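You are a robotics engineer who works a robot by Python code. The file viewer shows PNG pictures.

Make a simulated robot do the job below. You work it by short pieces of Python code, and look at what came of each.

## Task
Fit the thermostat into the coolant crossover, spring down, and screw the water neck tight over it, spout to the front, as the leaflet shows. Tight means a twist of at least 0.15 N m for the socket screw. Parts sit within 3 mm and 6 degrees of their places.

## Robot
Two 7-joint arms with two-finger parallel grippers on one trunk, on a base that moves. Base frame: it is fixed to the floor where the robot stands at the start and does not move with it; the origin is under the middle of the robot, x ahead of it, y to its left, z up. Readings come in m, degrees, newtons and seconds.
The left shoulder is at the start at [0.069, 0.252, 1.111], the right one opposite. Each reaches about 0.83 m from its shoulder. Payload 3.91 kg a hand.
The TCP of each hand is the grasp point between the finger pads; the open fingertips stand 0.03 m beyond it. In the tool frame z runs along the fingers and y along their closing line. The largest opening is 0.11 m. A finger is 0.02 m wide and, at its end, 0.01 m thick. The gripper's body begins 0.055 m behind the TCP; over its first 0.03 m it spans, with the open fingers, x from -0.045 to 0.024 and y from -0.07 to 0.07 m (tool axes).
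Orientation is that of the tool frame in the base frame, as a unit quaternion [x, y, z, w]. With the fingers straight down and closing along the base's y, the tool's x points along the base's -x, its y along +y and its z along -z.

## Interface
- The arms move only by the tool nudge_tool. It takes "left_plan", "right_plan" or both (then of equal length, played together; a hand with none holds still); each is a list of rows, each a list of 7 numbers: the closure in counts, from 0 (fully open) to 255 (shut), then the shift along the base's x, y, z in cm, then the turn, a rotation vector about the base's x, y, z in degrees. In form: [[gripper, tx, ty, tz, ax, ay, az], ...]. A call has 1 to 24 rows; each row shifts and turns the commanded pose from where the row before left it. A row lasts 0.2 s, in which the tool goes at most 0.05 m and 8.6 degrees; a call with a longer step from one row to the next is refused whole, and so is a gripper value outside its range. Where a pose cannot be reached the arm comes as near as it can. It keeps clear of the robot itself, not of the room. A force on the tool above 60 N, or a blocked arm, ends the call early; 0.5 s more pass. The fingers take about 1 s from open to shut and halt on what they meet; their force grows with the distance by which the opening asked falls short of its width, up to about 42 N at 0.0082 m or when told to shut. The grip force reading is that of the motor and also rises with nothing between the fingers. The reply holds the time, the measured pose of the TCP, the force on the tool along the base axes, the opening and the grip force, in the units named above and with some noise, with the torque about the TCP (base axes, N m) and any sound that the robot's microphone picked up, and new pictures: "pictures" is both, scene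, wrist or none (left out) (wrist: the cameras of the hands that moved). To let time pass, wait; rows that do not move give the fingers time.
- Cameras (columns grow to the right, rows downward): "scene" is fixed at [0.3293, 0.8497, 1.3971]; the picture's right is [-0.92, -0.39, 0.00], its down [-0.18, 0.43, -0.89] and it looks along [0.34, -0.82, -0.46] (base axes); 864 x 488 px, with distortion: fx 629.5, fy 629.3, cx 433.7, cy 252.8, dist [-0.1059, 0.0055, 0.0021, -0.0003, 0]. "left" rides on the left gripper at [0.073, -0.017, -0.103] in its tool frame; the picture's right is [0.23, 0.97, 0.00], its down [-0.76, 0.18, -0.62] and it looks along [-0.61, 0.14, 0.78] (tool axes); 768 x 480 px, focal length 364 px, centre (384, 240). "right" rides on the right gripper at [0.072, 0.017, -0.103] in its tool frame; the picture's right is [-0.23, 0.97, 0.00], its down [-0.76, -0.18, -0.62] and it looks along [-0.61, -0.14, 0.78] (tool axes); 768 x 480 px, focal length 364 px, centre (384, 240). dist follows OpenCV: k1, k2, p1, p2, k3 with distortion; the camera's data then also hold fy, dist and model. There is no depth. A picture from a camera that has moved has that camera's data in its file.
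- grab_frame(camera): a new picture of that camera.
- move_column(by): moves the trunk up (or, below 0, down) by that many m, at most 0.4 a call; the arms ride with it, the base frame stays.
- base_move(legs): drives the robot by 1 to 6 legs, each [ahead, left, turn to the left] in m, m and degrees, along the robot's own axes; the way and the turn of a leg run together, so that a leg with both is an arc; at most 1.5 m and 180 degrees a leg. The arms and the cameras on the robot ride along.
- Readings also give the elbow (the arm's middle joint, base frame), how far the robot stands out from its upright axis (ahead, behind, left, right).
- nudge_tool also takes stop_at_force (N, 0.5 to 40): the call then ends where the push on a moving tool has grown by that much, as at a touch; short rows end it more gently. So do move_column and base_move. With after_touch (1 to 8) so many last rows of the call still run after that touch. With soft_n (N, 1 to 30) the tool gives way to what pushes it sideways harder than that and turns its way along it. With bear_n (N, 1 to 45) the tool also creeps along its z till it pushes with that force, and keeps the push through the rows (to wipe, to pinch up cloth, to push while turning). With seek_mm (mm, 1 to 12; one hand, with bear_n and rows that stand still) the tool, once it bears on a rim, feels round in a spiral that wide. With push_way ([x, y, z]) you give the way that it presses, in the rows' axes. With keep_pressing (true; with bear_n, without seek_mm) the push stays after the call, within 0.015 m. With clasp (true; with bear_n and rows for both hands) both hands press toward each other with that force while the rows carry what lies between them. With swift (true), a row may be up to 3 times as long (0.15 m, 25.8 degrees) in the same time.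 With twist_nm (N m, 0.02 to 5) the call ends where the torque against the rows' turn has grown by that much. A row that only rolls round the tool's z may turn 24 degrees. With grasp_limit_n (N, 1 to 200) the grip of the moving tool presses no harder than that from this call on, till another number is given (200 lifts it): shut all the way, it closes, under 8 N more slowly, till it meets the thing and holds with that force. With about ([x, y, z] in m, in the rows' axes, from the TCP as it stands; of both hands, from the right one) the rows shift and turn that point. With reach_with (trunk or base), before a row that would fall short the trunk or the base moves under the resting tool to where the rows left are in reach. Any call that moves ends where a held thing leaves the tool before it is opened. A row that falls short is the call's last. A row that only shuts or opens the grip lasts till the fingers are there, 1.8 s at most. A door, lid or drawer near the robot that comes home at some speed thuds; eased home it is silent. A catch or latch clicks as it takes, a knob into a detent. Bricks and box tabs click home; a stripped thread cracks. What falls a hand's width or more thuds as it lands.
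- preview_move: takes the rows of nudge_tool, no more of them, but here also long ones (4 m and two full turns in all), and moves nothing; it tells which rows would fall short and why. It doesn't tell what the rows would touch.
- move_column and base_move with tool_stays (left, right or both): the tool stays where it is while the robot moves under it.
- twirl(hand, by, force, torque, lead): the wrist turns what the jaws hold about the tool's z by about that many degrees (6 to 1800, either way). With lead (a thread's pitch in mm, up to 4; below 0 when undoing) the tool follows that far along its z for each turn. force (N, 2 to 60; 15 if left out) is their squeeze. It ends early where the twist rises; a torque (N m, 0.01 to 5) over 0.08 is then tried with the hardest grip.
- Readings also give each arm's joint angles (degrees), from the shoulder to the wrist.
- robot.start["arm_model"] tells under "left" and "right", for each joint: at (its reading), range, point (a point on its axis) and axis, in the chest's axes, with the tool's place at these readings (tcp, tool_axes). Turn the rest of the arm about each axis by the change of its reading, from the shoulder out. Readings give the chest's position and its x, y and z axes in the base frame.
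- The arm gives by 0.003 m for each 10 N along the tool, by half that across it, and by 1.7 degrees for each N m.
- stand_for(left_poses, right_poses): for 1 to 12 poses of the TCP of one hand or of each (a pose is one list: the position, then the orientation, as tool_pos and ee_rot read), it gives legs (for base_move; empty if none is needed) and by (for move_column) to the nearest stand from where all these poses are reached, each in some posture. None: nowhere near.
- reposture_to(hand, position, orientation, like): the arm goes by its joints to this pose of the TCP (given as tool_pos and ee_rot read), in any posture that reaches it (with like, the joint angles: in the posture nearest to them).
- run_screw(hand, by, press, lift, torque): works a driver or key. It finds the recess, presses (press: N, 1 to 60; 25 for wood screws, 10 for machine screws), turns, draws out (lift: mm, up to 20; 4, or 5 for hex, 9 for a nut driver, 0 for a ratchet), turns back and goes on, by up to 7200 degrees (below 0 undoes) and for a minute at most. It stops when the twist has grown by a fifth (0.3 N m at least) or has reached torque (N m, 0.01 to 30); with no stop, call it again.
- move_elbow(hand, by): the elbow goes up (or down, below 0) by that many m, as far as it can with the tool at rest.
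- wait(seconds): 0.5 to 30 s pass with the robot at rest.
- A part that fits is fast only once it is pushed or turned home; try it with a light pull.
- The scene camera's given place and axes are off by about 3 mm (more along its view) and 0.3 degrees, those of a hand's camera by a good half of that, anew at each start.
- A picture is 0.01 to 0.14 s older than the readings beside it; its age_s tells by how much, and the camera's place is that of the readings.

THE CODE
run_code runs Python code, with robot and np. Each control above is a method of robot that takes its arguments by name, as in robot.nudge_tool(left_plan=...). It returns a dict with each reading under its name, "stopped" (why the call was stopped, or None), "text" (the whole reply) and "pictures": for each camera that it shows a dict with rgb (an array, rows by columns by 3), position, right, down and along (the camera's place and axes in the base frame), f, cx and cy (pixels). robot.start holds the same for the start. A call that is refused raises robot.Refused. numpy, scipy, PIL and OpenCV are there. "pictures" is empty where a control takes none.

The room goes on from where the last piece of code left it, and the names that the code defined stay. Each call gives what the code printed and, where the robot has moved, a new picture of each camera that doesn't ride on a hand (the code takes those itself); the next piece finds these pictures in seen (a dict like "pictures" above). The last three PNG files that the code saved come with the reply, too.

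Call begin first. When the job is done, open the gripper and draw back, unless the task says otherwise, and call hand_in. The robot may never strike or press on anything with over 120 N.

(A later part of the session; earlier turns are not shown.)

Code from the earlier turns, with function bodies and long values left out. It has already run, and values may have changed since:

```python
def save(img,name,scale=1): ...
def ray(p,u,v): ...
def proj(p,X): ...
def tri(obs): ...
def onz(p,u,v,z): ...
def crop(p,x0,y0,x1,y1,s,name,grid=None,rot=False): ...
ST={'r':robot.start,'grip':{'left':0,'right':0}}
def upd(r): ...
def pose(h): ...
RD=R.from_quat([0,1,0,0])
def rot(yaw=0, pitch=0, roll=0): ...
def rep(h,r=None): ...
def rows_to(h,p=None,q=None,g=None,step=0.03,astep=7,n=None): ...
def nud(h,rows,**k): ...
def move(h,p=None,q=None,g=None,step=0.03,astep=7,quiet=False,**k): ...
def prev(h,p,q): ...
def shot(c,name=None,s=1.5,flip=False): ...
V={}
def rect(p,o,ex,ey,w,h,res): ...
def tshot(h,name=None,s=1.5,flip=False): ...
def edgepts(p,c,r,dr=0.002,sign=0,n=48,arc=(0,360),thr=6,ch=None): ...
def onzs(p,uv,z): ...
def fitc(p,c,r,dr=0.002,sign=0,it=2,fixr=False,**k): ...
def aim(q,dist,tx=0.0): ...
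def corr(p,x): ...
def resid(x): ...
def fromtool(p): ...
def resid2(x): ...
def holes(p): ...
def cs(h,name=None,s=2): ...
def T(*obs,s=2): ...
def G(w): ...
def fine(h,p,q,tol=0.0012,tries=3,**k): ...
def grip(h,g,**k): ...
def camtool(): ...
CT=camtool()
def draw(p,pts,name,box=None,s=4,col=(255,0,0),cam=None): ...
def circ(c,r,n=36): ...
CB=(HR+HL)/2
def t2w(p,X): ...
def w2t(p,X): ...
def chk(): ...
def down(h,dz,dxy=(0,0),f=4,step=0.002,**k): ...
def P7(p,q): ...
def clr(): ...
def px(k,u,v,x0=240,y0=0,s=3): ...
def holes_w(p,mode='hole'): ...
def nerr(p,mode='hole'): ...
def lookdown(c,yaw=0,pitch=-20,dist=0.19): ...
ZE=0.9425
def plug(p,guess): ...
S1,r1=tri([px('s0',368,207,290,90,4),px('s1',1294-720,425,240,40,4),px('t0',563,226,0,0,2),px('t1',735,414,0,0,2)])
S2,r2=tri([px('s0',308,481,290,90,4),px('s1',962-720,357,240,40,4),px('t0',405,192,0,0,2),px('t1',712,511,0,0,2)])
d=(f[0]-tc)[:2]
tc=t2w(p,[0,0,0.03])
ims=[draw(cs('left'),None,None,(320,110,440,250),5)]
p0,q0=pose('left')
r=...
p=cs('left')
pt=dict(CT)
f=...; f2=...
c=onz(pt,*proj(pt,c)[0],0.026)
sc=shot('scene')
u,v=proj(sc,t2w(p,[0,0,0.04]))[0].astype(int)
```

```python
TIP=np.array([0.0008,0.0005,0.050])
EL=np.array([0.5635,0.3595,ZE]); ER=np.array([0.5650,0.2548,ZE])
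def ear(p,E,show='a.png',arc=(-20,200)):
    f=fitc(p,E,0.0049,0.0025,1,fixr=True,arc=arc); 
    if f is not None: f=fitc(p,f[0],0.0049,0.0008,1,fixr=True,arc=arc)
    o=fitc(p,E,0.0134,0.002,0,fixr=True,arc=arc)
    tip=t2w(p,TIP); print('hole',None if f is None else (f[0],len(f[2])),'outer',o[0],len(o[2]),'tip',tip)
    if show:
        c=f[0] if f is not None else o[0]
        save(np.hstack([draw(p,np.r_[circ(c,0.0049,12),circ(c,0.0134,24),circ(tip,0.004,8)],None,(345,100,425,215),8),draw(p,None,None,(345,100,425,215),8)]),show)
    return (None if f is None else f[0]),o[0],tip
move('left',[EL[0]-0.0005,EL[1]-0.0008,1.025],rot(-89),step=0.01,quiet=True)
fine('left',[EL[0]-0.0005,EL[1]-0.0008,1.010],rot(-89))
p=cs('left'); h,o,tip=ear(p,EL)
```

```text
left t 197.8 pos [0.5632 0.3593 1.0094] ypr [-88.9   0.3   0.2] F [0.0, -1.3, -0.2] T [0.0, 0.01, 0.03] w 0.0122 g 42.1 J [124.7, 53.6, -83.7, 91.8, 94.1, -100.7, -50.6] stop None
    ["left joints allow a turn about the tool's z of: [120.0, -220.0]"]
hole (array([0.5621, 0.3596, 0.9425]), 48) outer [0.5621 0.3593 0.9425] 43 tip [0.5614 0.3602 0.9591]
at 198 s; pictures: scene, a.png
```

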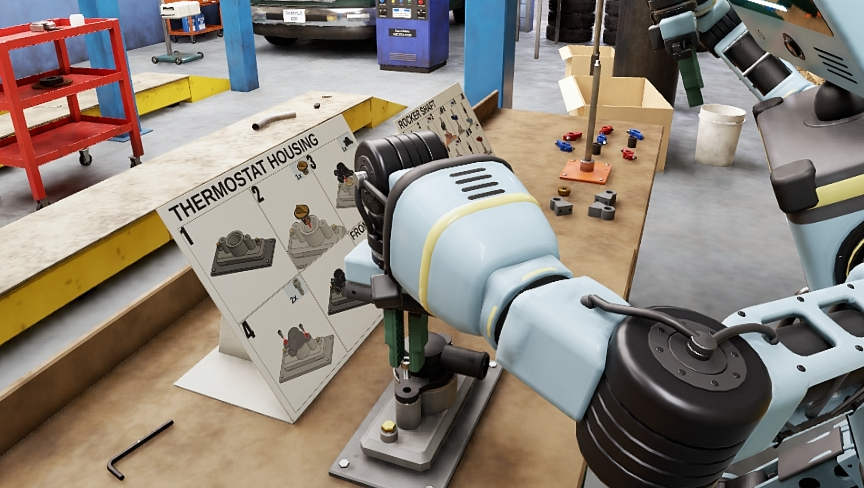

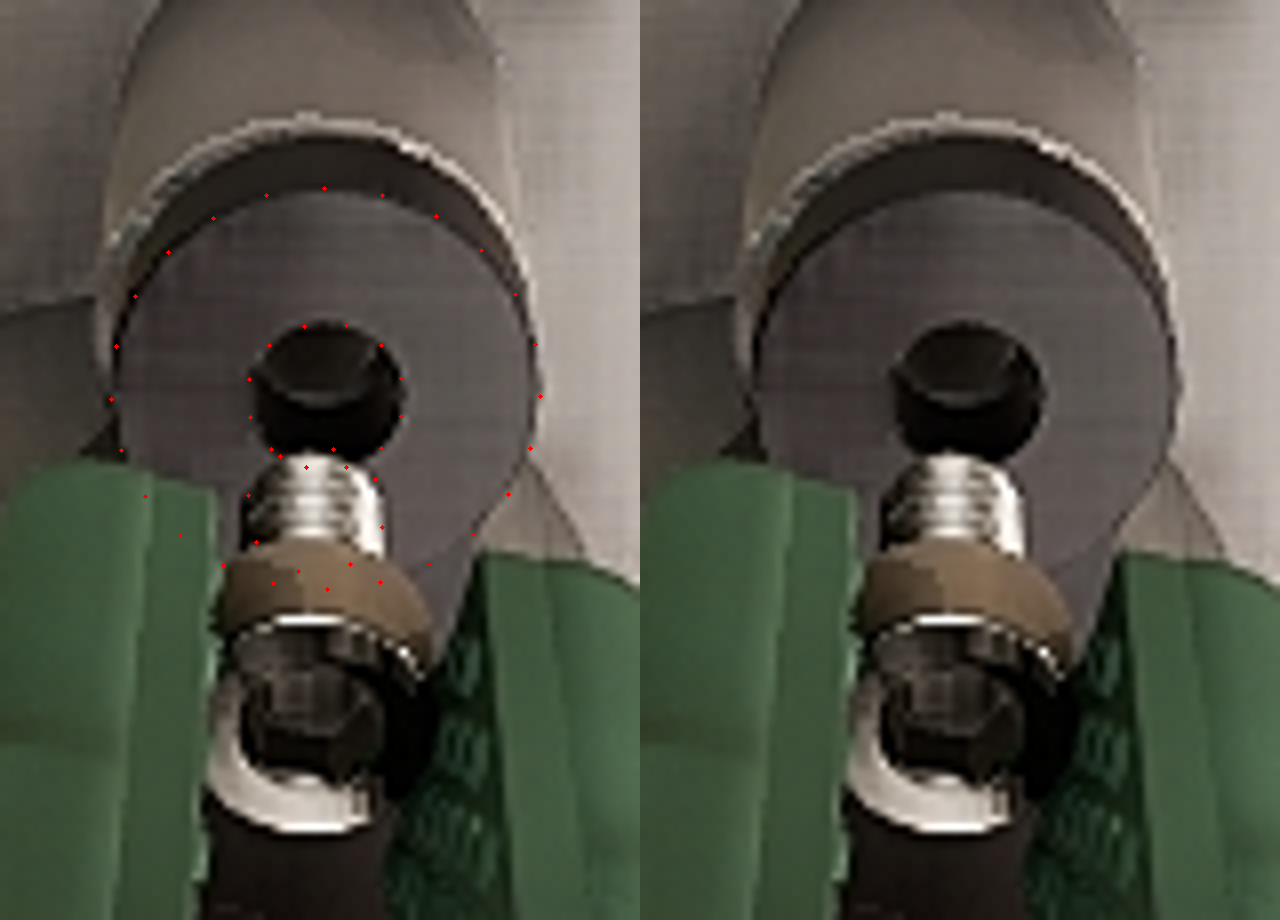

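```python
BIAS=np.array([-0.0003,-0.0001,0])
d=(h+BIAS-tip)[:2]
down('left',0.008,d,f=3); p=cs('left'); h,o,tip=ear(p,EL,None,arc=(0,180))
d=(o+BIAS-tip)[:2]
down('left',0.005,d,f=3,step=0.0015); p=cs('left'); h,o,tip=ear(p,EL,arc=(10,170))
```

```text
left t 199.5 pos [0.5643 0.3591 1.002 ] ypr [-88.9   0.3  -0. ] F [-0.2, 0.2, -0.1] T [-0.01, -0.01, 0.01] w 0.0122 g 41.9 J [124.0, 53.6, -83.8, 91.7, 93.6, -100.0, -50.7] stop None
    ["left joints allow a turn about the tool's z of: [120.0, -220.0]"]
hole (array([0.563 , 0.3599, 0.9425]), 48) outer [0.5629 0.3595 0.9425] 40 tip [0.5636 0.3606 0.9519]
left t 201.2 pos [0.5639 0.359  0.9983] ypr [-88.9   0.3  -0. ] F [0.3, 0.6, -0.4] T [-0.01, -0.03, 0.03] w 0.0122 g 42.0 J [123.5, 53.6, -83.9, 92.1, 93.4, -99.5, -50.5] stop None
    ["left joints allow a turn about the tool's z of: [120.0, -220.0]"]
hole (array([0.5628, 0.3582, 0.9425]), 42) outer [0.5629 0.3582 0.9425] 24 tip [0.5629 0.3584 0.9485]
at 202 s; pictures: scene, a.png
```

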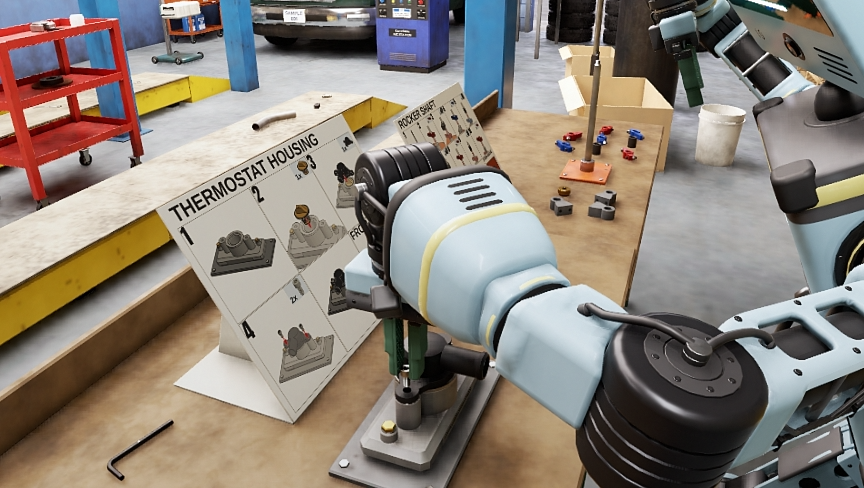

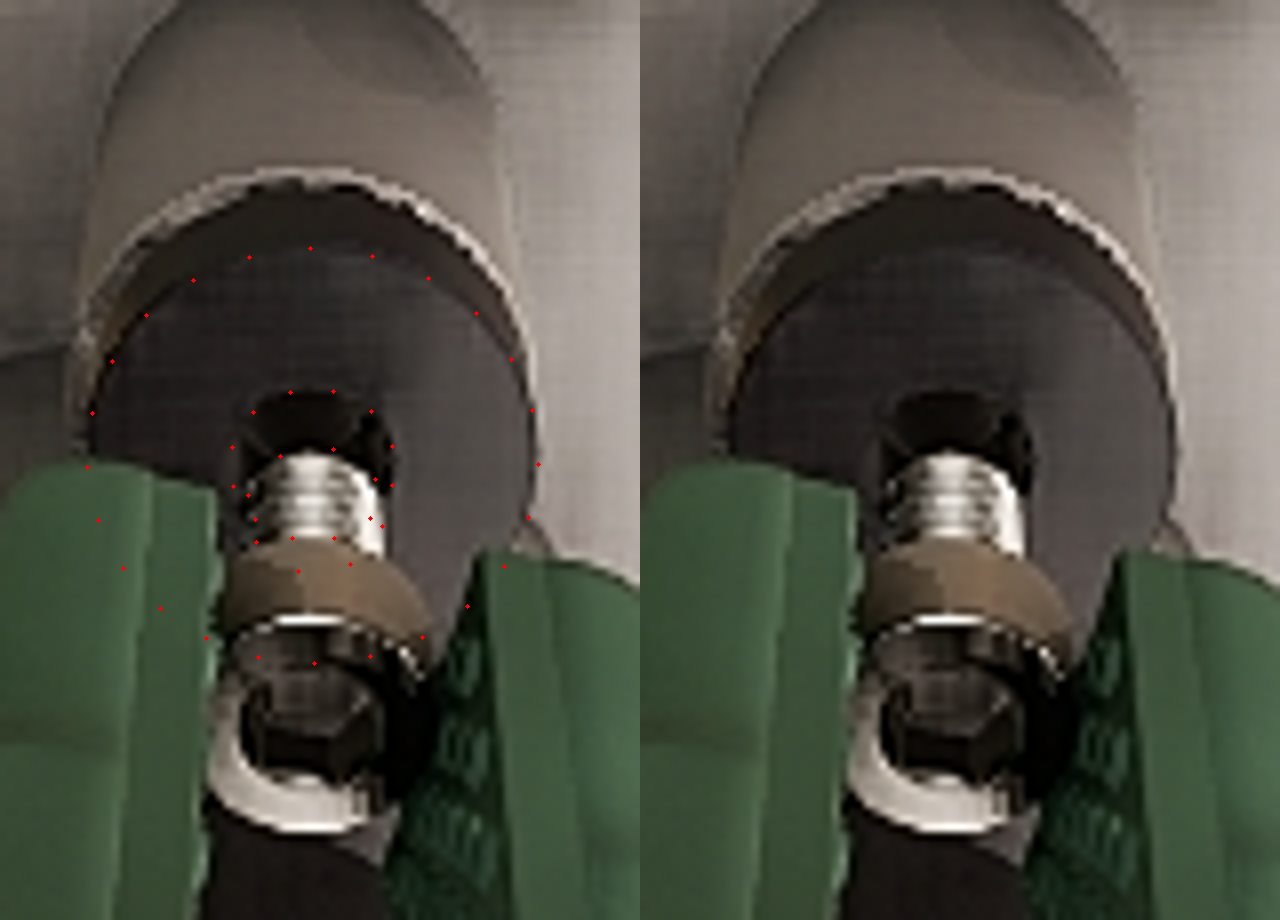

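```python
down('left',0.018,(-0.0003,-0.0002),f=3,step=0.0015); p=cs('left'); rep('left'); h,o,tip=ear(p,EL,arc=(10,170))
crop(shot('scene'),370,330,450,430,9,'b.png')
```

```text
left t 205.0 pos [0.564  0.3583 0.9812] ypr [-88.9   0.3   0.2] F [0.6, 0.5, -0.1] T [0.01, -0.02, -0.04] w 0.0122 g 41.9 J [121.6, 53.9, -84.1, 92.8, 92.3, -97.8, -50.2] stop stopped in row 12 (left hand): the force on the tool changed by as much as was asked; the commanded pose now lies on the row's line, as far along as the tool got
    ["left joints allow a turn about the tool's z of: [120.0, -220.0]", "stopped in row 12 (left hand): the force on the tool changed by as much as was asked; the commanded pose now lies on the row's line, as far along as the tool got"]
left t 205.5 pos [0.564  0.3583 0.9812] ypr [-88.9   0.5  -0. ] F [0.4, -2.9, -0.6] T [-0.02, 0.0, -0.05] w 0.0122 g 41.6 J [121.6, 54.0, -84.1, 92.9, 92.3, -97.8, -50.3] stop None
hole (array([0.5635, 0.3574, 0.9425]), 29) outer [0.5635 0.3591 0.9425] 20 tip [0.5631 0.3584 0.9313]
at 206 s; pictures: scene, a.png, b.png
```

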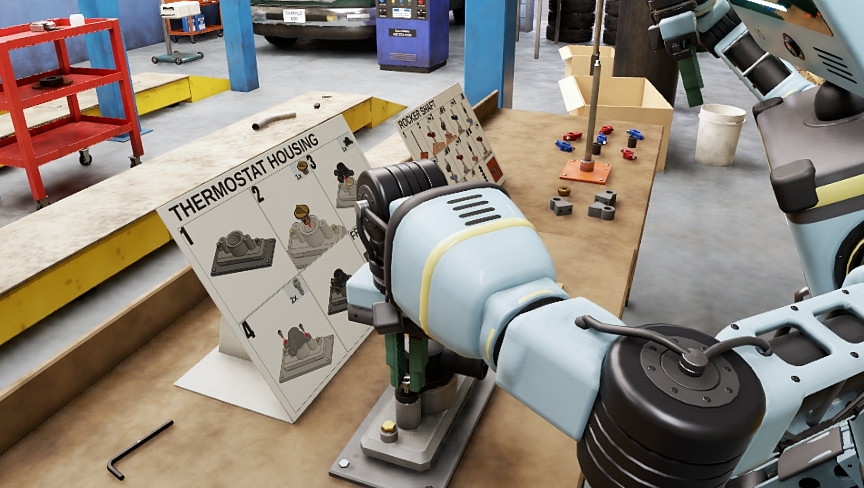

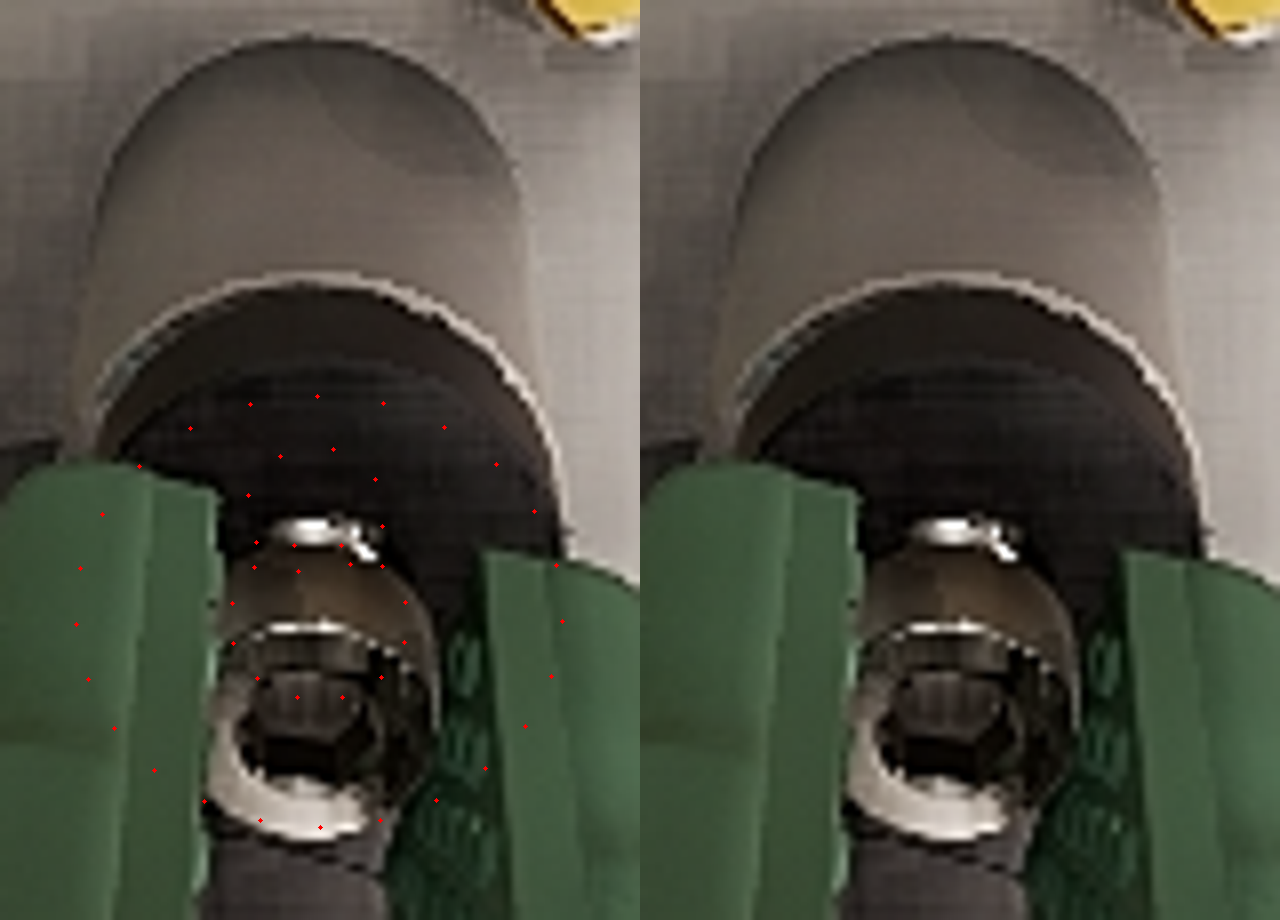

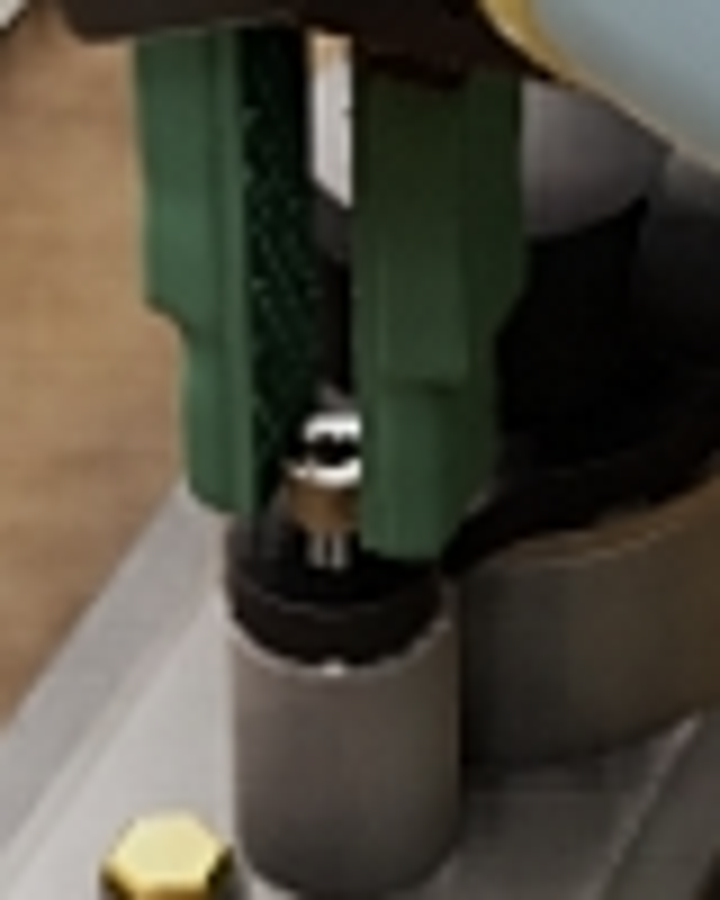

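```python
def onx(p,u,v,x):
    o,d=ray(p,u,v); return o+d*(x-o[0])/d[0]
for u,v in((245,510),(298,507),(210,640),(128,848),(345,378),(930,643),(870,620),(965,770),(1048,1015)):
    print(onx(CT,*px(CT,u,v,240,60,4)[1:],0.01)*1000-[0,np.sign(u-600)*15.15,0])
def turn(deg,g=255,dz=0,st=9,still=0,**k):
    n=int(np.ceil(abs(deg)/st))
    return nud('left',[[g,0,0,dz*100/n,0,0,-deg/n]]*n+[[g,0,0,0,0,0,0]]*still,**k)
r=turn(45,bear_n=4,st=6,still=3); rep('left')
p=cs('left'); rep('left'); draw(p,None,'a.png',(300,100,470,260),6)
```

```text
[ 10.     -14.7601   1.3444]
[ 10.     -10.6851   3.4471]
[ 10.     -14.0319 -16.9399]
[ 10.     -14.6552 -39.051 ]
[10.     -9.8846 28.4982]
[10.     15.6424  2.1237]
[10.     10.2601  3.9151]
[ 10.      15.1323 -15.4182]
[ 10.      15.5711 -40.325 ]
left t 207.9 pos [0.5614 0.358  0.9819] ypr [-133.8    0.4    0.3] F [-0.1, 0.4, 3.9] T [0.04, 0.02, -0.05] w 0.0122 g 42.0 J [119.7, 53.9, -81.5, 92.8, 91.4, -99.0, -95.3] stop None
    ["left joints allow a turn about the tool's z of: [70.0, -260.0]"]
left t 208.4 pos [0.5614 0.358  0.9819] ypr [-133.8    0.4    0.3] F [1.6, 0.3, 3.6] T [0.01, 0.04, 0.02] w 0.0122 g 41.7 J [119.7, 53.9, -81.5, 92.8, 91.4, -99.0, -95.3] stop None
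at 208 s; pictures: scene, a.png
```

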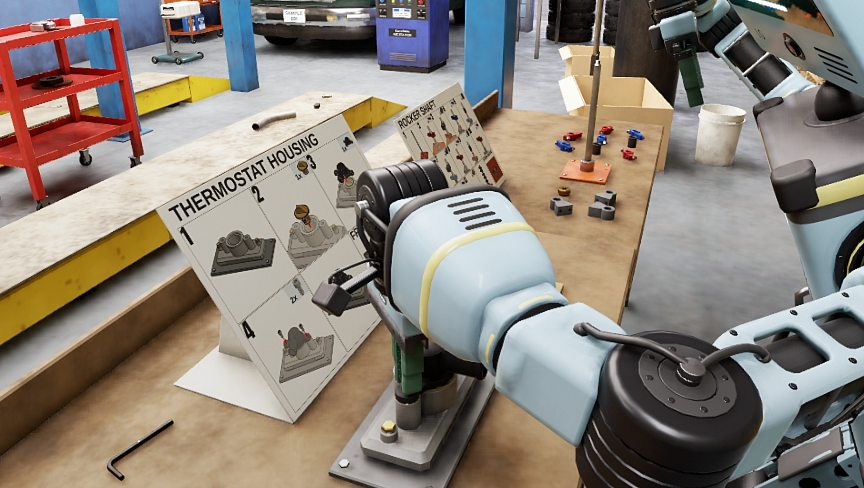

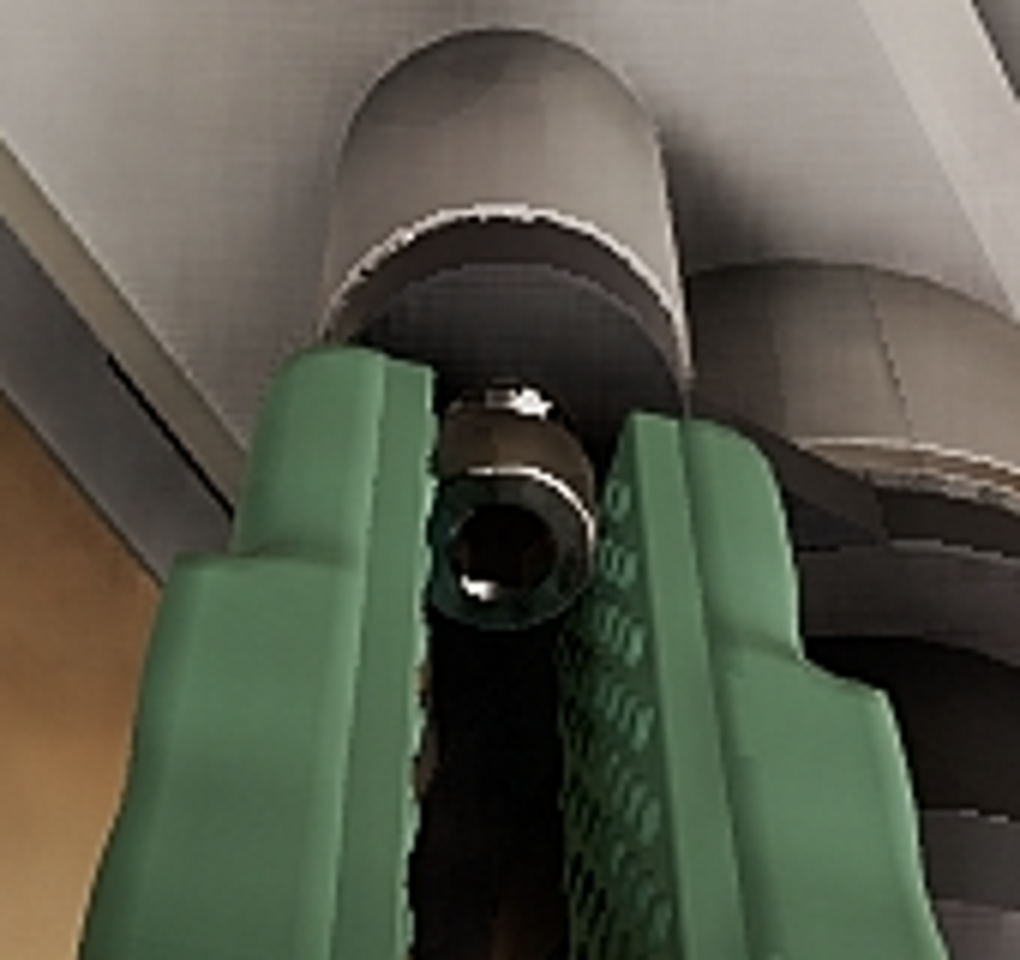

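```python
def short(tag=''):
    r=ST['r']; p,q=pose('left'); e=(q*RD.inv()).as_euler('ZYX',degrees=True)
    ex=[l for l in r['text'].split('\n') if not any(l.startswith(k) for k in('left_','right_','time_s','trunk','robot x','stands','chest','at ','left joints'))]
    print(tag,p,'yaw',round(e[0],1),'F',r['left_contact_force'],'T',r['left_torque'],'w',r['left_width'],'g',r['left_grasp_force'],ex or '')
def stroke(xy,z,y0=-44,deg=90,gl=42,bear=3,tw=None,verbose=True):
    nud('left',[[G(0.020),0,0,0,0,0,0]])
    move('left',[xy[0],xy[1],z],rot(y0),astep=8.3,quiet=True)
    nud('left',[[255,0,0,0,0,0,0]],grasp_limit_n=gl)
    if verbose: short(' grip')
    k={}
    if bear: k['bear_n']=bear
    if tw: k['twist_nm']=tw
    r=turn(deg,dz=-0.00125*deg/360,st=8.2,still=3,**k); short('turn')
    return r
XY=np.array([0.5628,0.3588])
for i in range(3):
    r=stroke(XY,0.9815)
    if r['stopped']: break
p=cs('left'); draw(p,None,'a.png',(300,100,470,260),6)
```

```text
grip [0.5621 0.3588 0.9803] yaw -43.8 F [-0.7, -1.0, 0.9] T [-0.02, 0.06, 0.05] w 0.0114 g 42.0 
turn [0.5623 0.3587 0.9799] yaw -134.2 F [-0.6, 1.1, 2.8] T [0.05, -0.01, 0.03] w 0.0114 g 42.1 
 grip [0.5633 0.3585 0.9825] yaw -43.9 F [-4.3, -3.6, 0.6] T [-0.1, 0.06, 0.0] w 0.0117 g 41.8 
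turn [0.5628 0.3585 0.9824] yaw -134.0 F [-2.6, -3.6, 2.7] T [-0.06, 0.19, -0.01] w 0.0117 g 41.7 
 grip [0.5646 0.3591 0.9787] yaw -44.2 F [-2.6, -3.2, 0.4] T [-0.03, 0.03, 0.02] w 0.0112 g 41.4 
turn [0.564  0.357  0.9789] yaw -133.9 F [-6.3, -5.0, 1.1] T [-0.1, 0.16, 0.03] w 0.0112 g 42.0
at 230 s; pictures: scene, a.png
```

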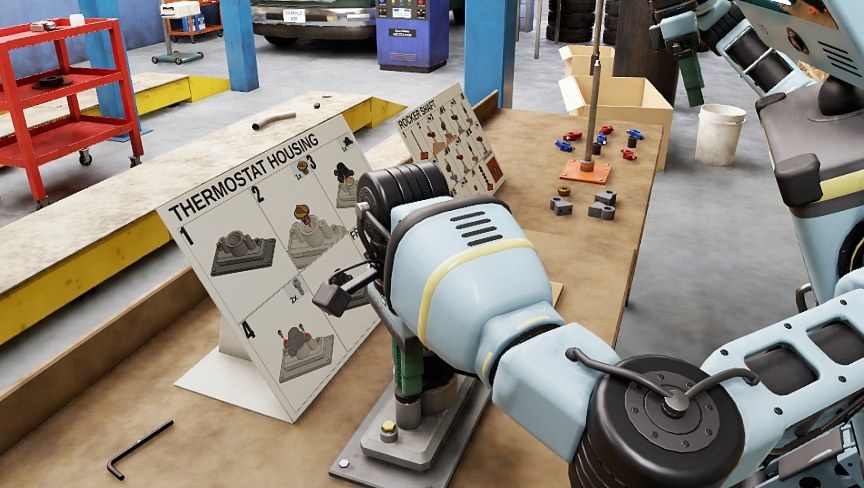

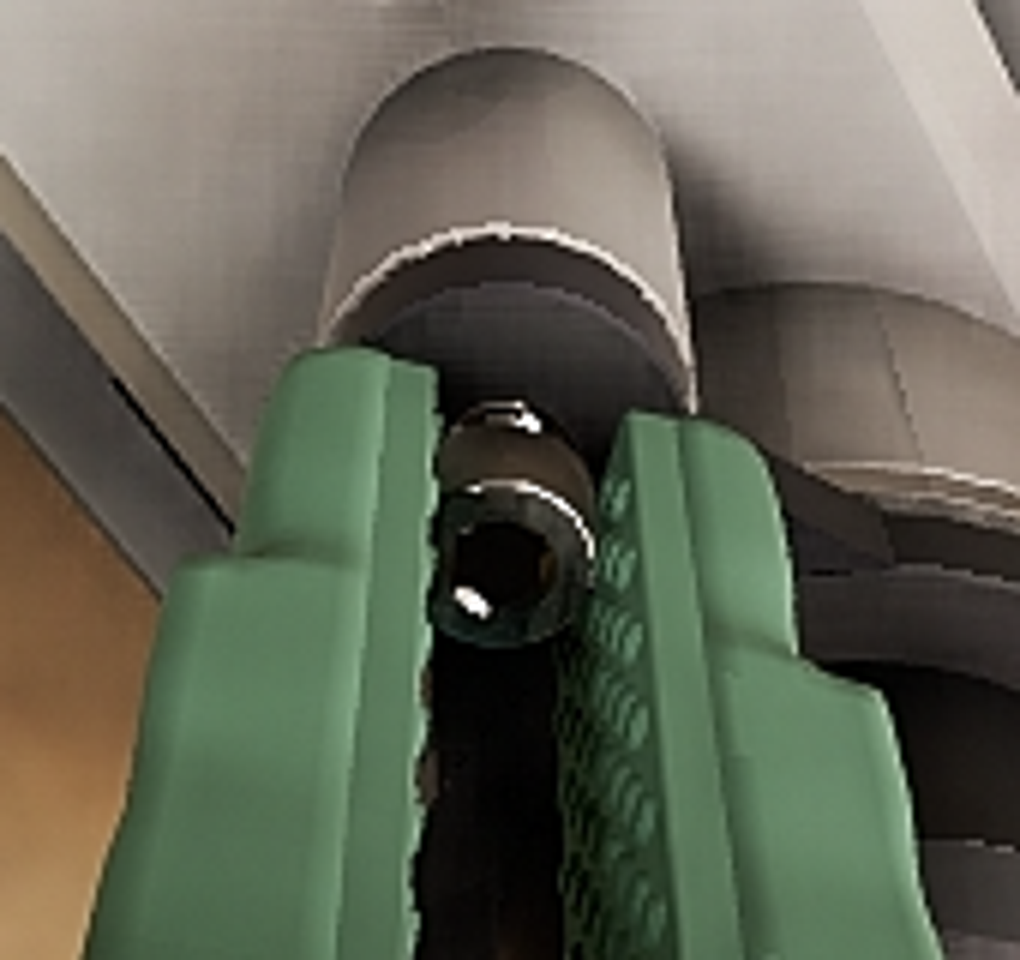

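```python
print(ST['r']['left_elbow'],ST['r']['left_joint angles'],ST['r']['chest position'])
r=nud('left',[[255,0,0,0.1,0,0,0]]*2+[[255,0,0,0,0,0,0]]*4); short('pull')
r=nud('left',[[255,0,0,-0.1,0,0,0]]*1+[[255,0,0,0,0,0,0]]*2); short('back')
nud('left',[[G(0.022),0,0,0,0,0,0]]); short('open')
p0,_=pose('left'); move('left',[XY[0],XY[1],1.02],None,step=0.008)
move('left',[CB[0],CB[1],1.03],rot(-179),g=0); print(ST['r']['left_elbow'])
p=cs('left'); V['q0']=p; draw(p,None,'a.png',(160,0,600,300),3)
```

```text
[0.3114, 0.5161, 1.0989] [109.9, 52.1, -69.5, 92.4, 85.2, -104.4, -95.6] [0.0727, 0.0184, 1.1284]
pull [0.564  0.357  0.9789] yaw -133.9 F [-6.1, -3.7, 0.3] T [-0.15, 0.2, 0.0] w 0.0112 g 42.1 
back [0.564  0.357  0.9789] yaw -133.9 F [-4.6, -5.0, -0.2] T [-0.1, 0.18, 0.01] w 0.0112 g 41.9 
open [0.564  0.3569 0.9789] yaw -133.9 F [-1.1, -0.1, 0.2] T [0.02, 0.01, 0.01] w 0.0215 g 0.1 
left t 235.3 pos [0.5637 0.3603 1.0188] ypr [-134.    -0.1   -0.3] F [0.0, 0.2, 0.6] T [0.01, -0.01, 0.02] w 0.0215 g 0.1 J [119.4, 52.2, -74.9, 90.8, 90.4, -106.0, -95.8] stop None
    ["left joints allow a turn about the tool's z of: [70.0, -260.0]"]
left t 237.1 pos [0.5623 0.3082 1.0308] ypr [-179.1   -0.3    0. ] F [-0.1, -0.3, 0.5] T [0.02, 0.02, -0.02] w 0.11 g 0.0 J [121.9, 47.2, -77.0, 92.7, 92.8, -105.1, -133.5] stop None
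    ["left joints allow a turn about the tool's z of: [30.0, -300.0]"]
[0.3367, 0.5003, 1.139]
at 238 s; pictures: scene, a.png
```

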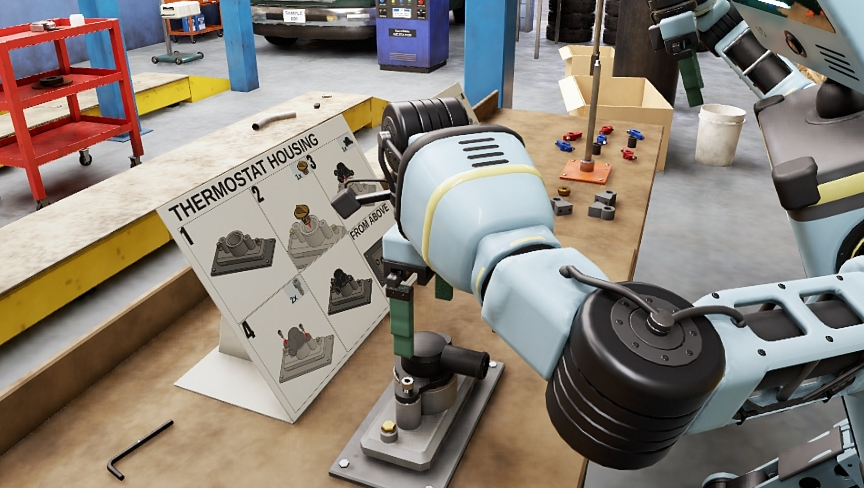

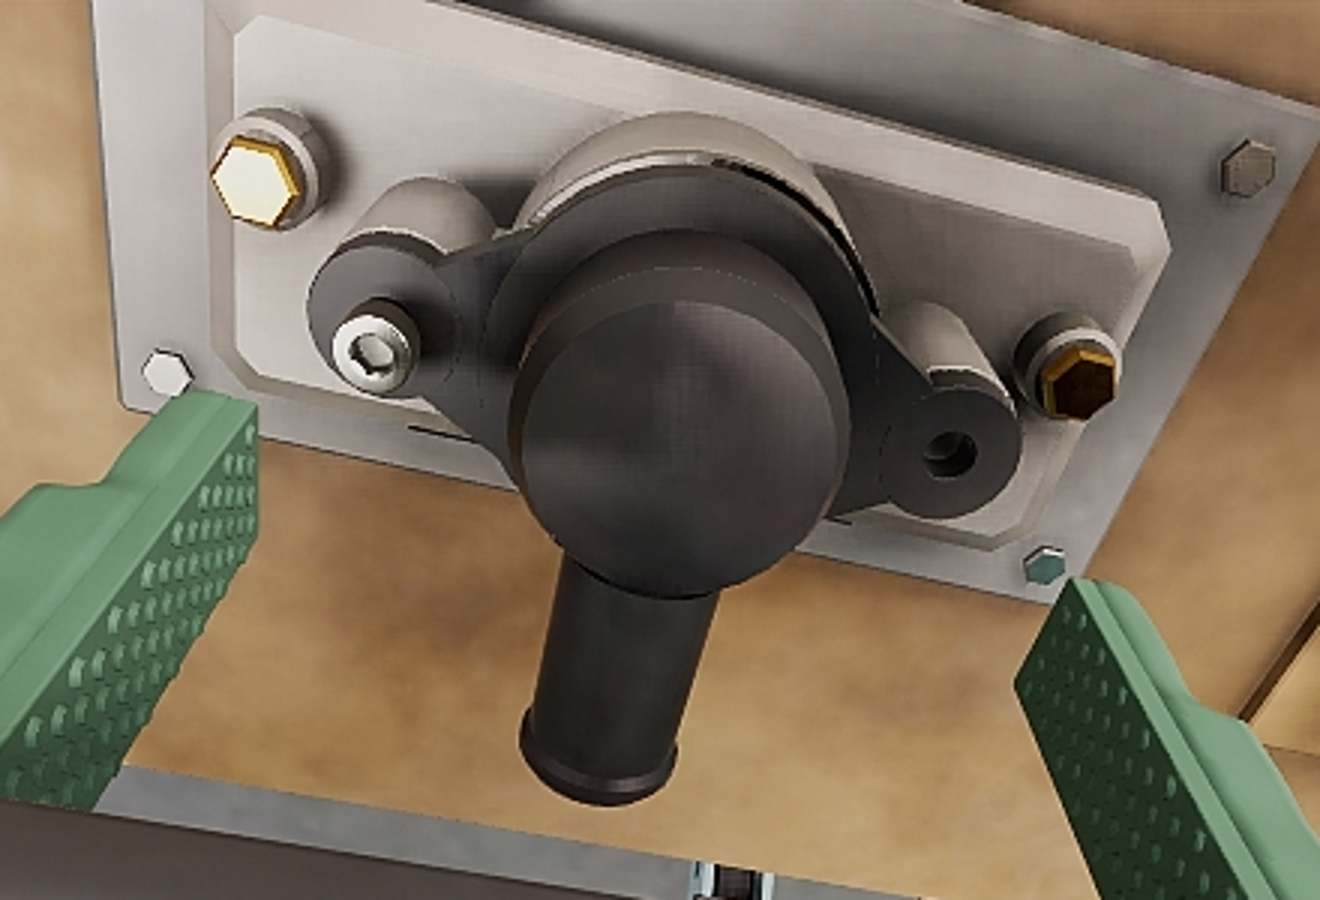

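```python
move('left',[0.52,0.15,1.06],rot(-130),g=G(0.026),quiet=True)
move('left',[S2[0],S2[1],1.0],rot(-90),quiet=True)
move('left',[S2[0],S2[1],0.95],rot(-90),step=0.01,quiet=True)
fine('left',[S2[0],S2[1],0.932],rot(-90))
grip('left',G(0.020))
p=cs('left'); f=fitc(p,[S2[0],S2[1],0.892],0.0065,0.002,-1); tc=t2w(p,[0,0,0.03]); print(f[0],f[1],len(f[2]),tc)
i1=draw(p,circ(f[0],f[1],16),None,(320,110,440,250),6)
d=(f[0]-tc)[:2]
if np.linalg.norm(d)<0.004:
    r=down('left',0.020,d,f=3,step=0.002)
    p=cs('left'); f=fitc(p,[S2[0],S2[1],0.892],0.0065,0.002,-1); tc=t2w(p,[0,0,0.03]); print(f[0],f[1],len(f[2]),tc)
save(np.hstack([i1,draw(p,circ(f[0],f[1],16),None,(320,110,440,250),6)]),'a.png')
```

```text
left t 244.9 pos [ 0.5107 -0.048   0.9318] ypr [-90.2   0.2   0. ] F [-0.3, -0.1, 0.0] T [-0.03, 0.03, 0.0] w 0.0266 g 0.1 J [121.2, 0.5, -91.7, 80.2, 92.8, -88.6, -11.2] stop None
    ["left joints allow a turn about the tool's z of: [160.0, -180.0]"]
left t 245.5 pos [ 0.5105 -0.048   0.9316] ypr [-90.2  -0.    0.3] F [0.3, -0.5, -0.4] T [-0.01, 0.0, -0.03] w 0.0193 g 0.0 J [121.3, 0.5, -91.8, 80.4, 92.5, -88.6, -10.9] stop None
    ["left joints allow a turn about the tool's z of: [160.0, -180.0]"]
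[ 0.5084 -0.0472  0.892 ] 0.006658348732984769 37 [ 0.5087 -0.0487  0.9012]
left t 248.2 pos [ 0.511  -0.0464  0.9174] ypr [-90.2  -0.    0.2] F [0.1, 0.1, 0.2] T [-0.02, 0.03, -0.01] w 0.0193 g 0.0 J [121.1, 0.7, -93.7, 80.6, 92.6, -86.8, -11.0] stop stopped in row 9 (left hand): the force on the tool changed by as much as was asked; the commanded pose now lies on the row's line, as far along as the tool got
    ["left joints allow a turn about the tool's z of: [160.0, -180.0]", "stopped in row 9 (left hand): the force on the tool changed by as much as was asked; the commanded pose now lies on the row's line, as far along as the tool got"]
[ 0.5082 -0.0471  0.892 ] 0.006300150750618947 33 [ 0.5091 -0.0465  0.8876]
at 249 s; pictures: scene, a.png
```

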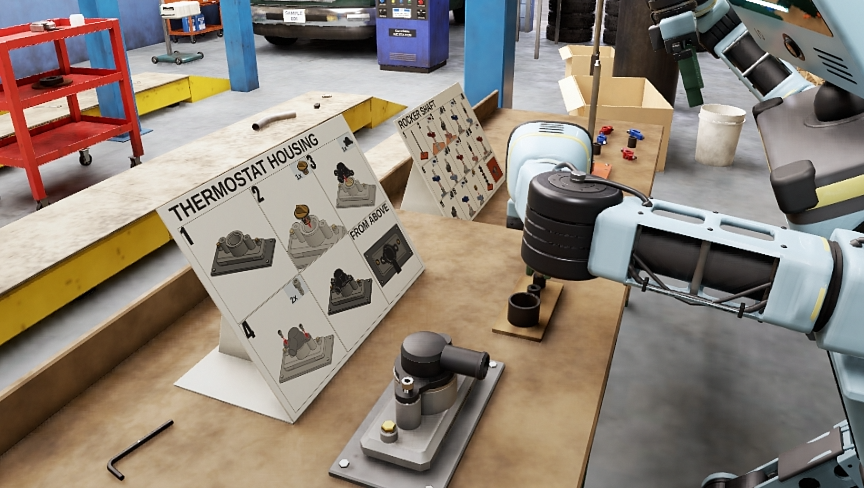

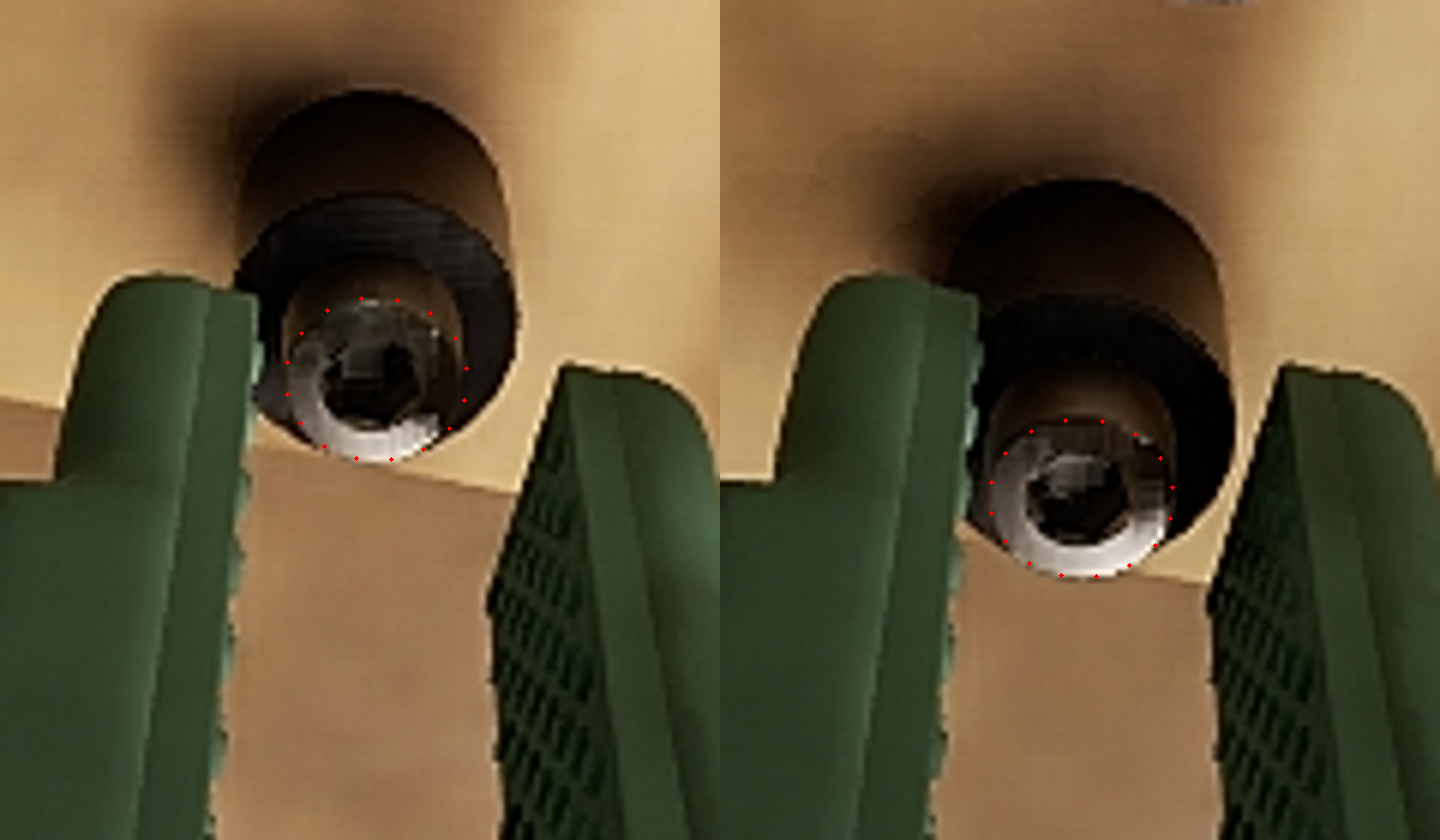

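```python
nud('left',[[ST['grip']['left'],-0.10,-0.05,0.04,0,0,0],[ST['grip']['left'],0,0,0,0,0,0]]); short()
grip('left',255,grasp_limit_n=200)
ims=[draw(cs('left'),None,None,(320,110,440,250),5)]
for i in range(3):
    r=nud('left',[[255,0,0,0.2,0,0,0]]*5+[[255,0,0,0,0,0,0]]*2,stop_at_force=6); short()
    if i!=1: ims.append(draw(cs('left'),None,None,(320,110,440,250),5))
    if r['stopped']: break
save(np.hstack(ims),'a.png')
```

```text
[ 0.51   -0.0465  0.9185] yaw -90.2 F [-0.2, -0.6, -0.8] T [0.0, -0.02, 0.03] w 0.0193 g 0.2 
left t 249.8 pos [ 0.5099 -0.0466  0.9185] ypr [-90.2  -0.    0.2] F [1.3, 0.3, 0.7] T [0.01, 0.01, -0.01] w 0.012 g 41.8 J [121.1, 0.7, -93.7, 80.8, 92.6, -86.8, -10.8] stop None
    ["left joints allow a turn about the tool's z of: [160.0, -180.0]"]
 [ 0.5104 -0.0463  0.9272] yaw -90.2 F [0.5, 0.6, 0.4] T [0.0, 0.0, 0.02] w 0.012 g 42.2 
 [ 0.5094 -0.0483  0.9373] yaw -90.2 F [0.0, 0.2, -0.5] T [0.03, -0.01, 0.02] w 0.012 g 41.9 
 [ 0.5088 -0.0468  0.9483] yaw -90.2 F [1.1, 0.4, -0.3] T [0.0, 0.05, -0.01] w 0.012 g 42.2
at 256 s; pictures: scene, a.png
```

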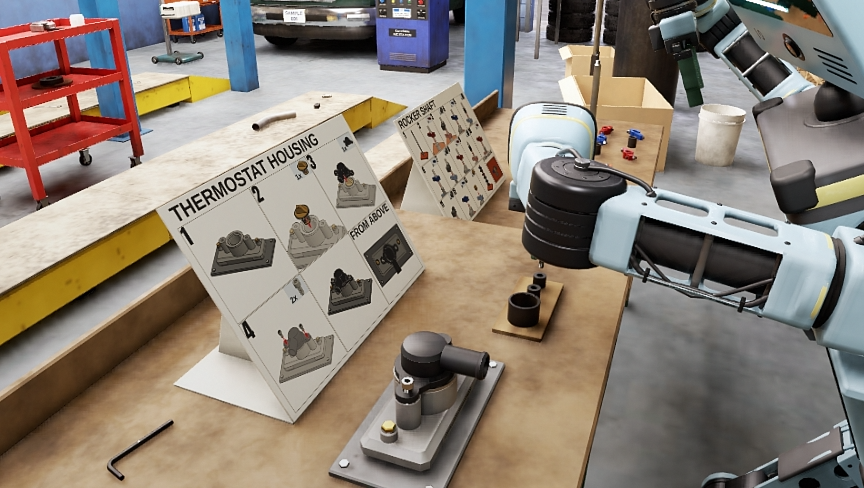

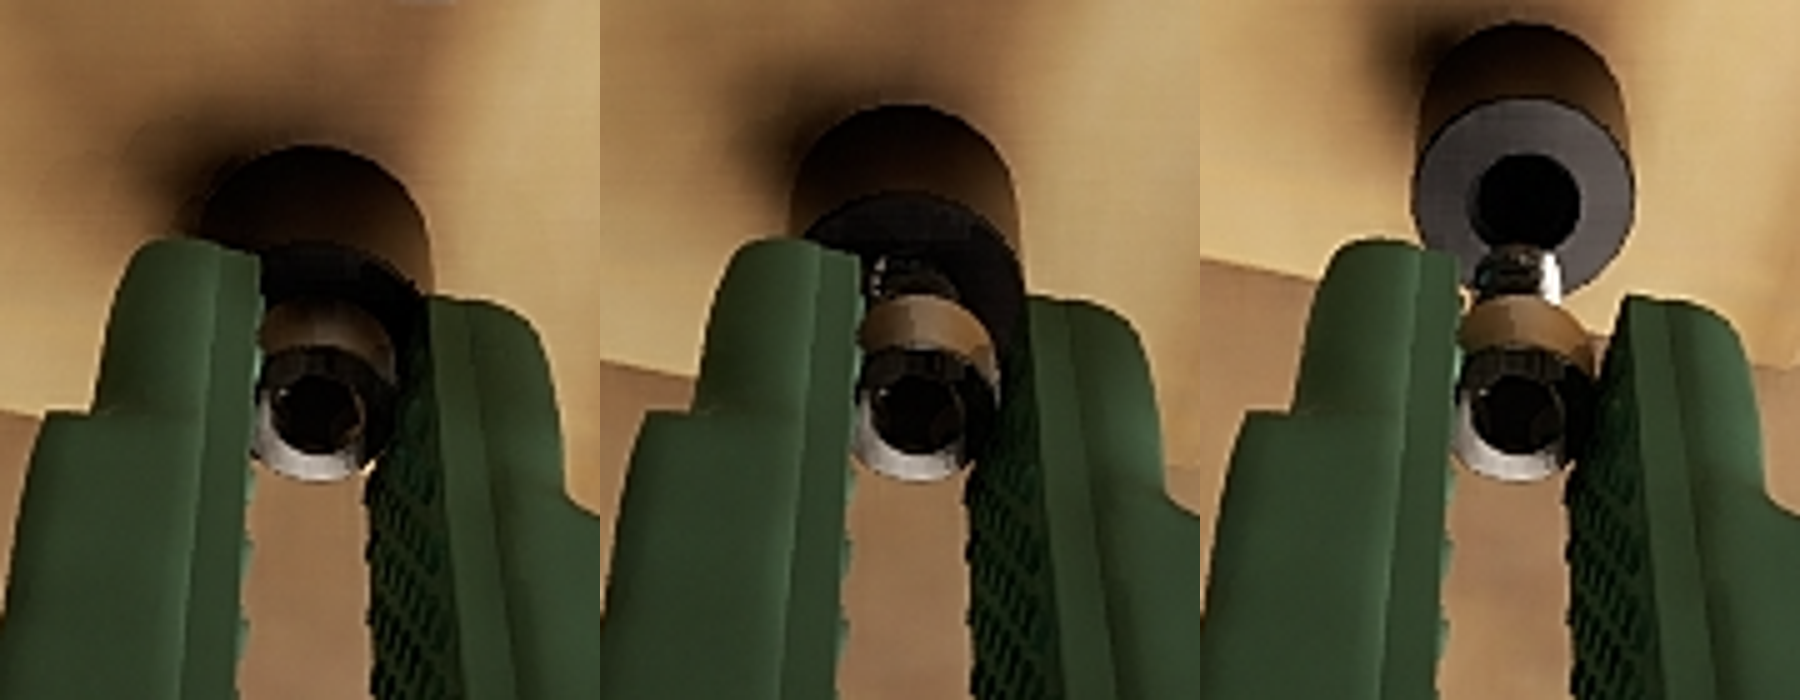

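```python
p0,q0=pose('left')
r=move('left',[p0[0],p0[1],1.05],None,step=0.012,quiet=True)
if not r['stopped']: r=move('left',[ER[0],ER[1],1.05],rot(-89),step=0.02,quiet=True)
p=cs('left'); pt=dict(CT); pt['rgb']=p['rgb']
c=onz(*px(pt,1519-1200,414,320,110,5),0.026); f2=fitc(pt,c,0.0065,0.001,0,fixr=True); print(c,f2[0],len(f2[2]))
TIP=np.array([f2[0][0],f2[0][1],0.050])
move('left',[ER[0]-0.0005,ER[1],1.025],rot(-89),step=0.01,quiet=True)
fine('left',[ER[0]-0.0005,ER[1],1.010],rot(-89))
p=cs('left'); h,o,tip=ear(p,ER)
```

```text
[-0.0002  0.0006  0.026 ] [-0.0003  0.0007  0.026 ] 36
left t 264.6 pos [0.5644 0.2555 1.0093] ypr [-89.1   0.2   0.2] F [-1.0, -0.2, -0.2] T [-0.02, 0.0, 0.03] w 0.012 g 41.8 J [125.2, 42.0, -85.1, 93.6, 95.5, -98.9, -37.4] stop None
    ["left joints allow a turn about the tool's z of: [130.0, -210.0]"]
hole (array([0.5651, 0.2563, 0.9425]), 48) outer [0.5649 0.2557 0.9425] 39 tip [0.5641 0.2554 0.9602]
at 265 s; pictures: scene, a.png
```

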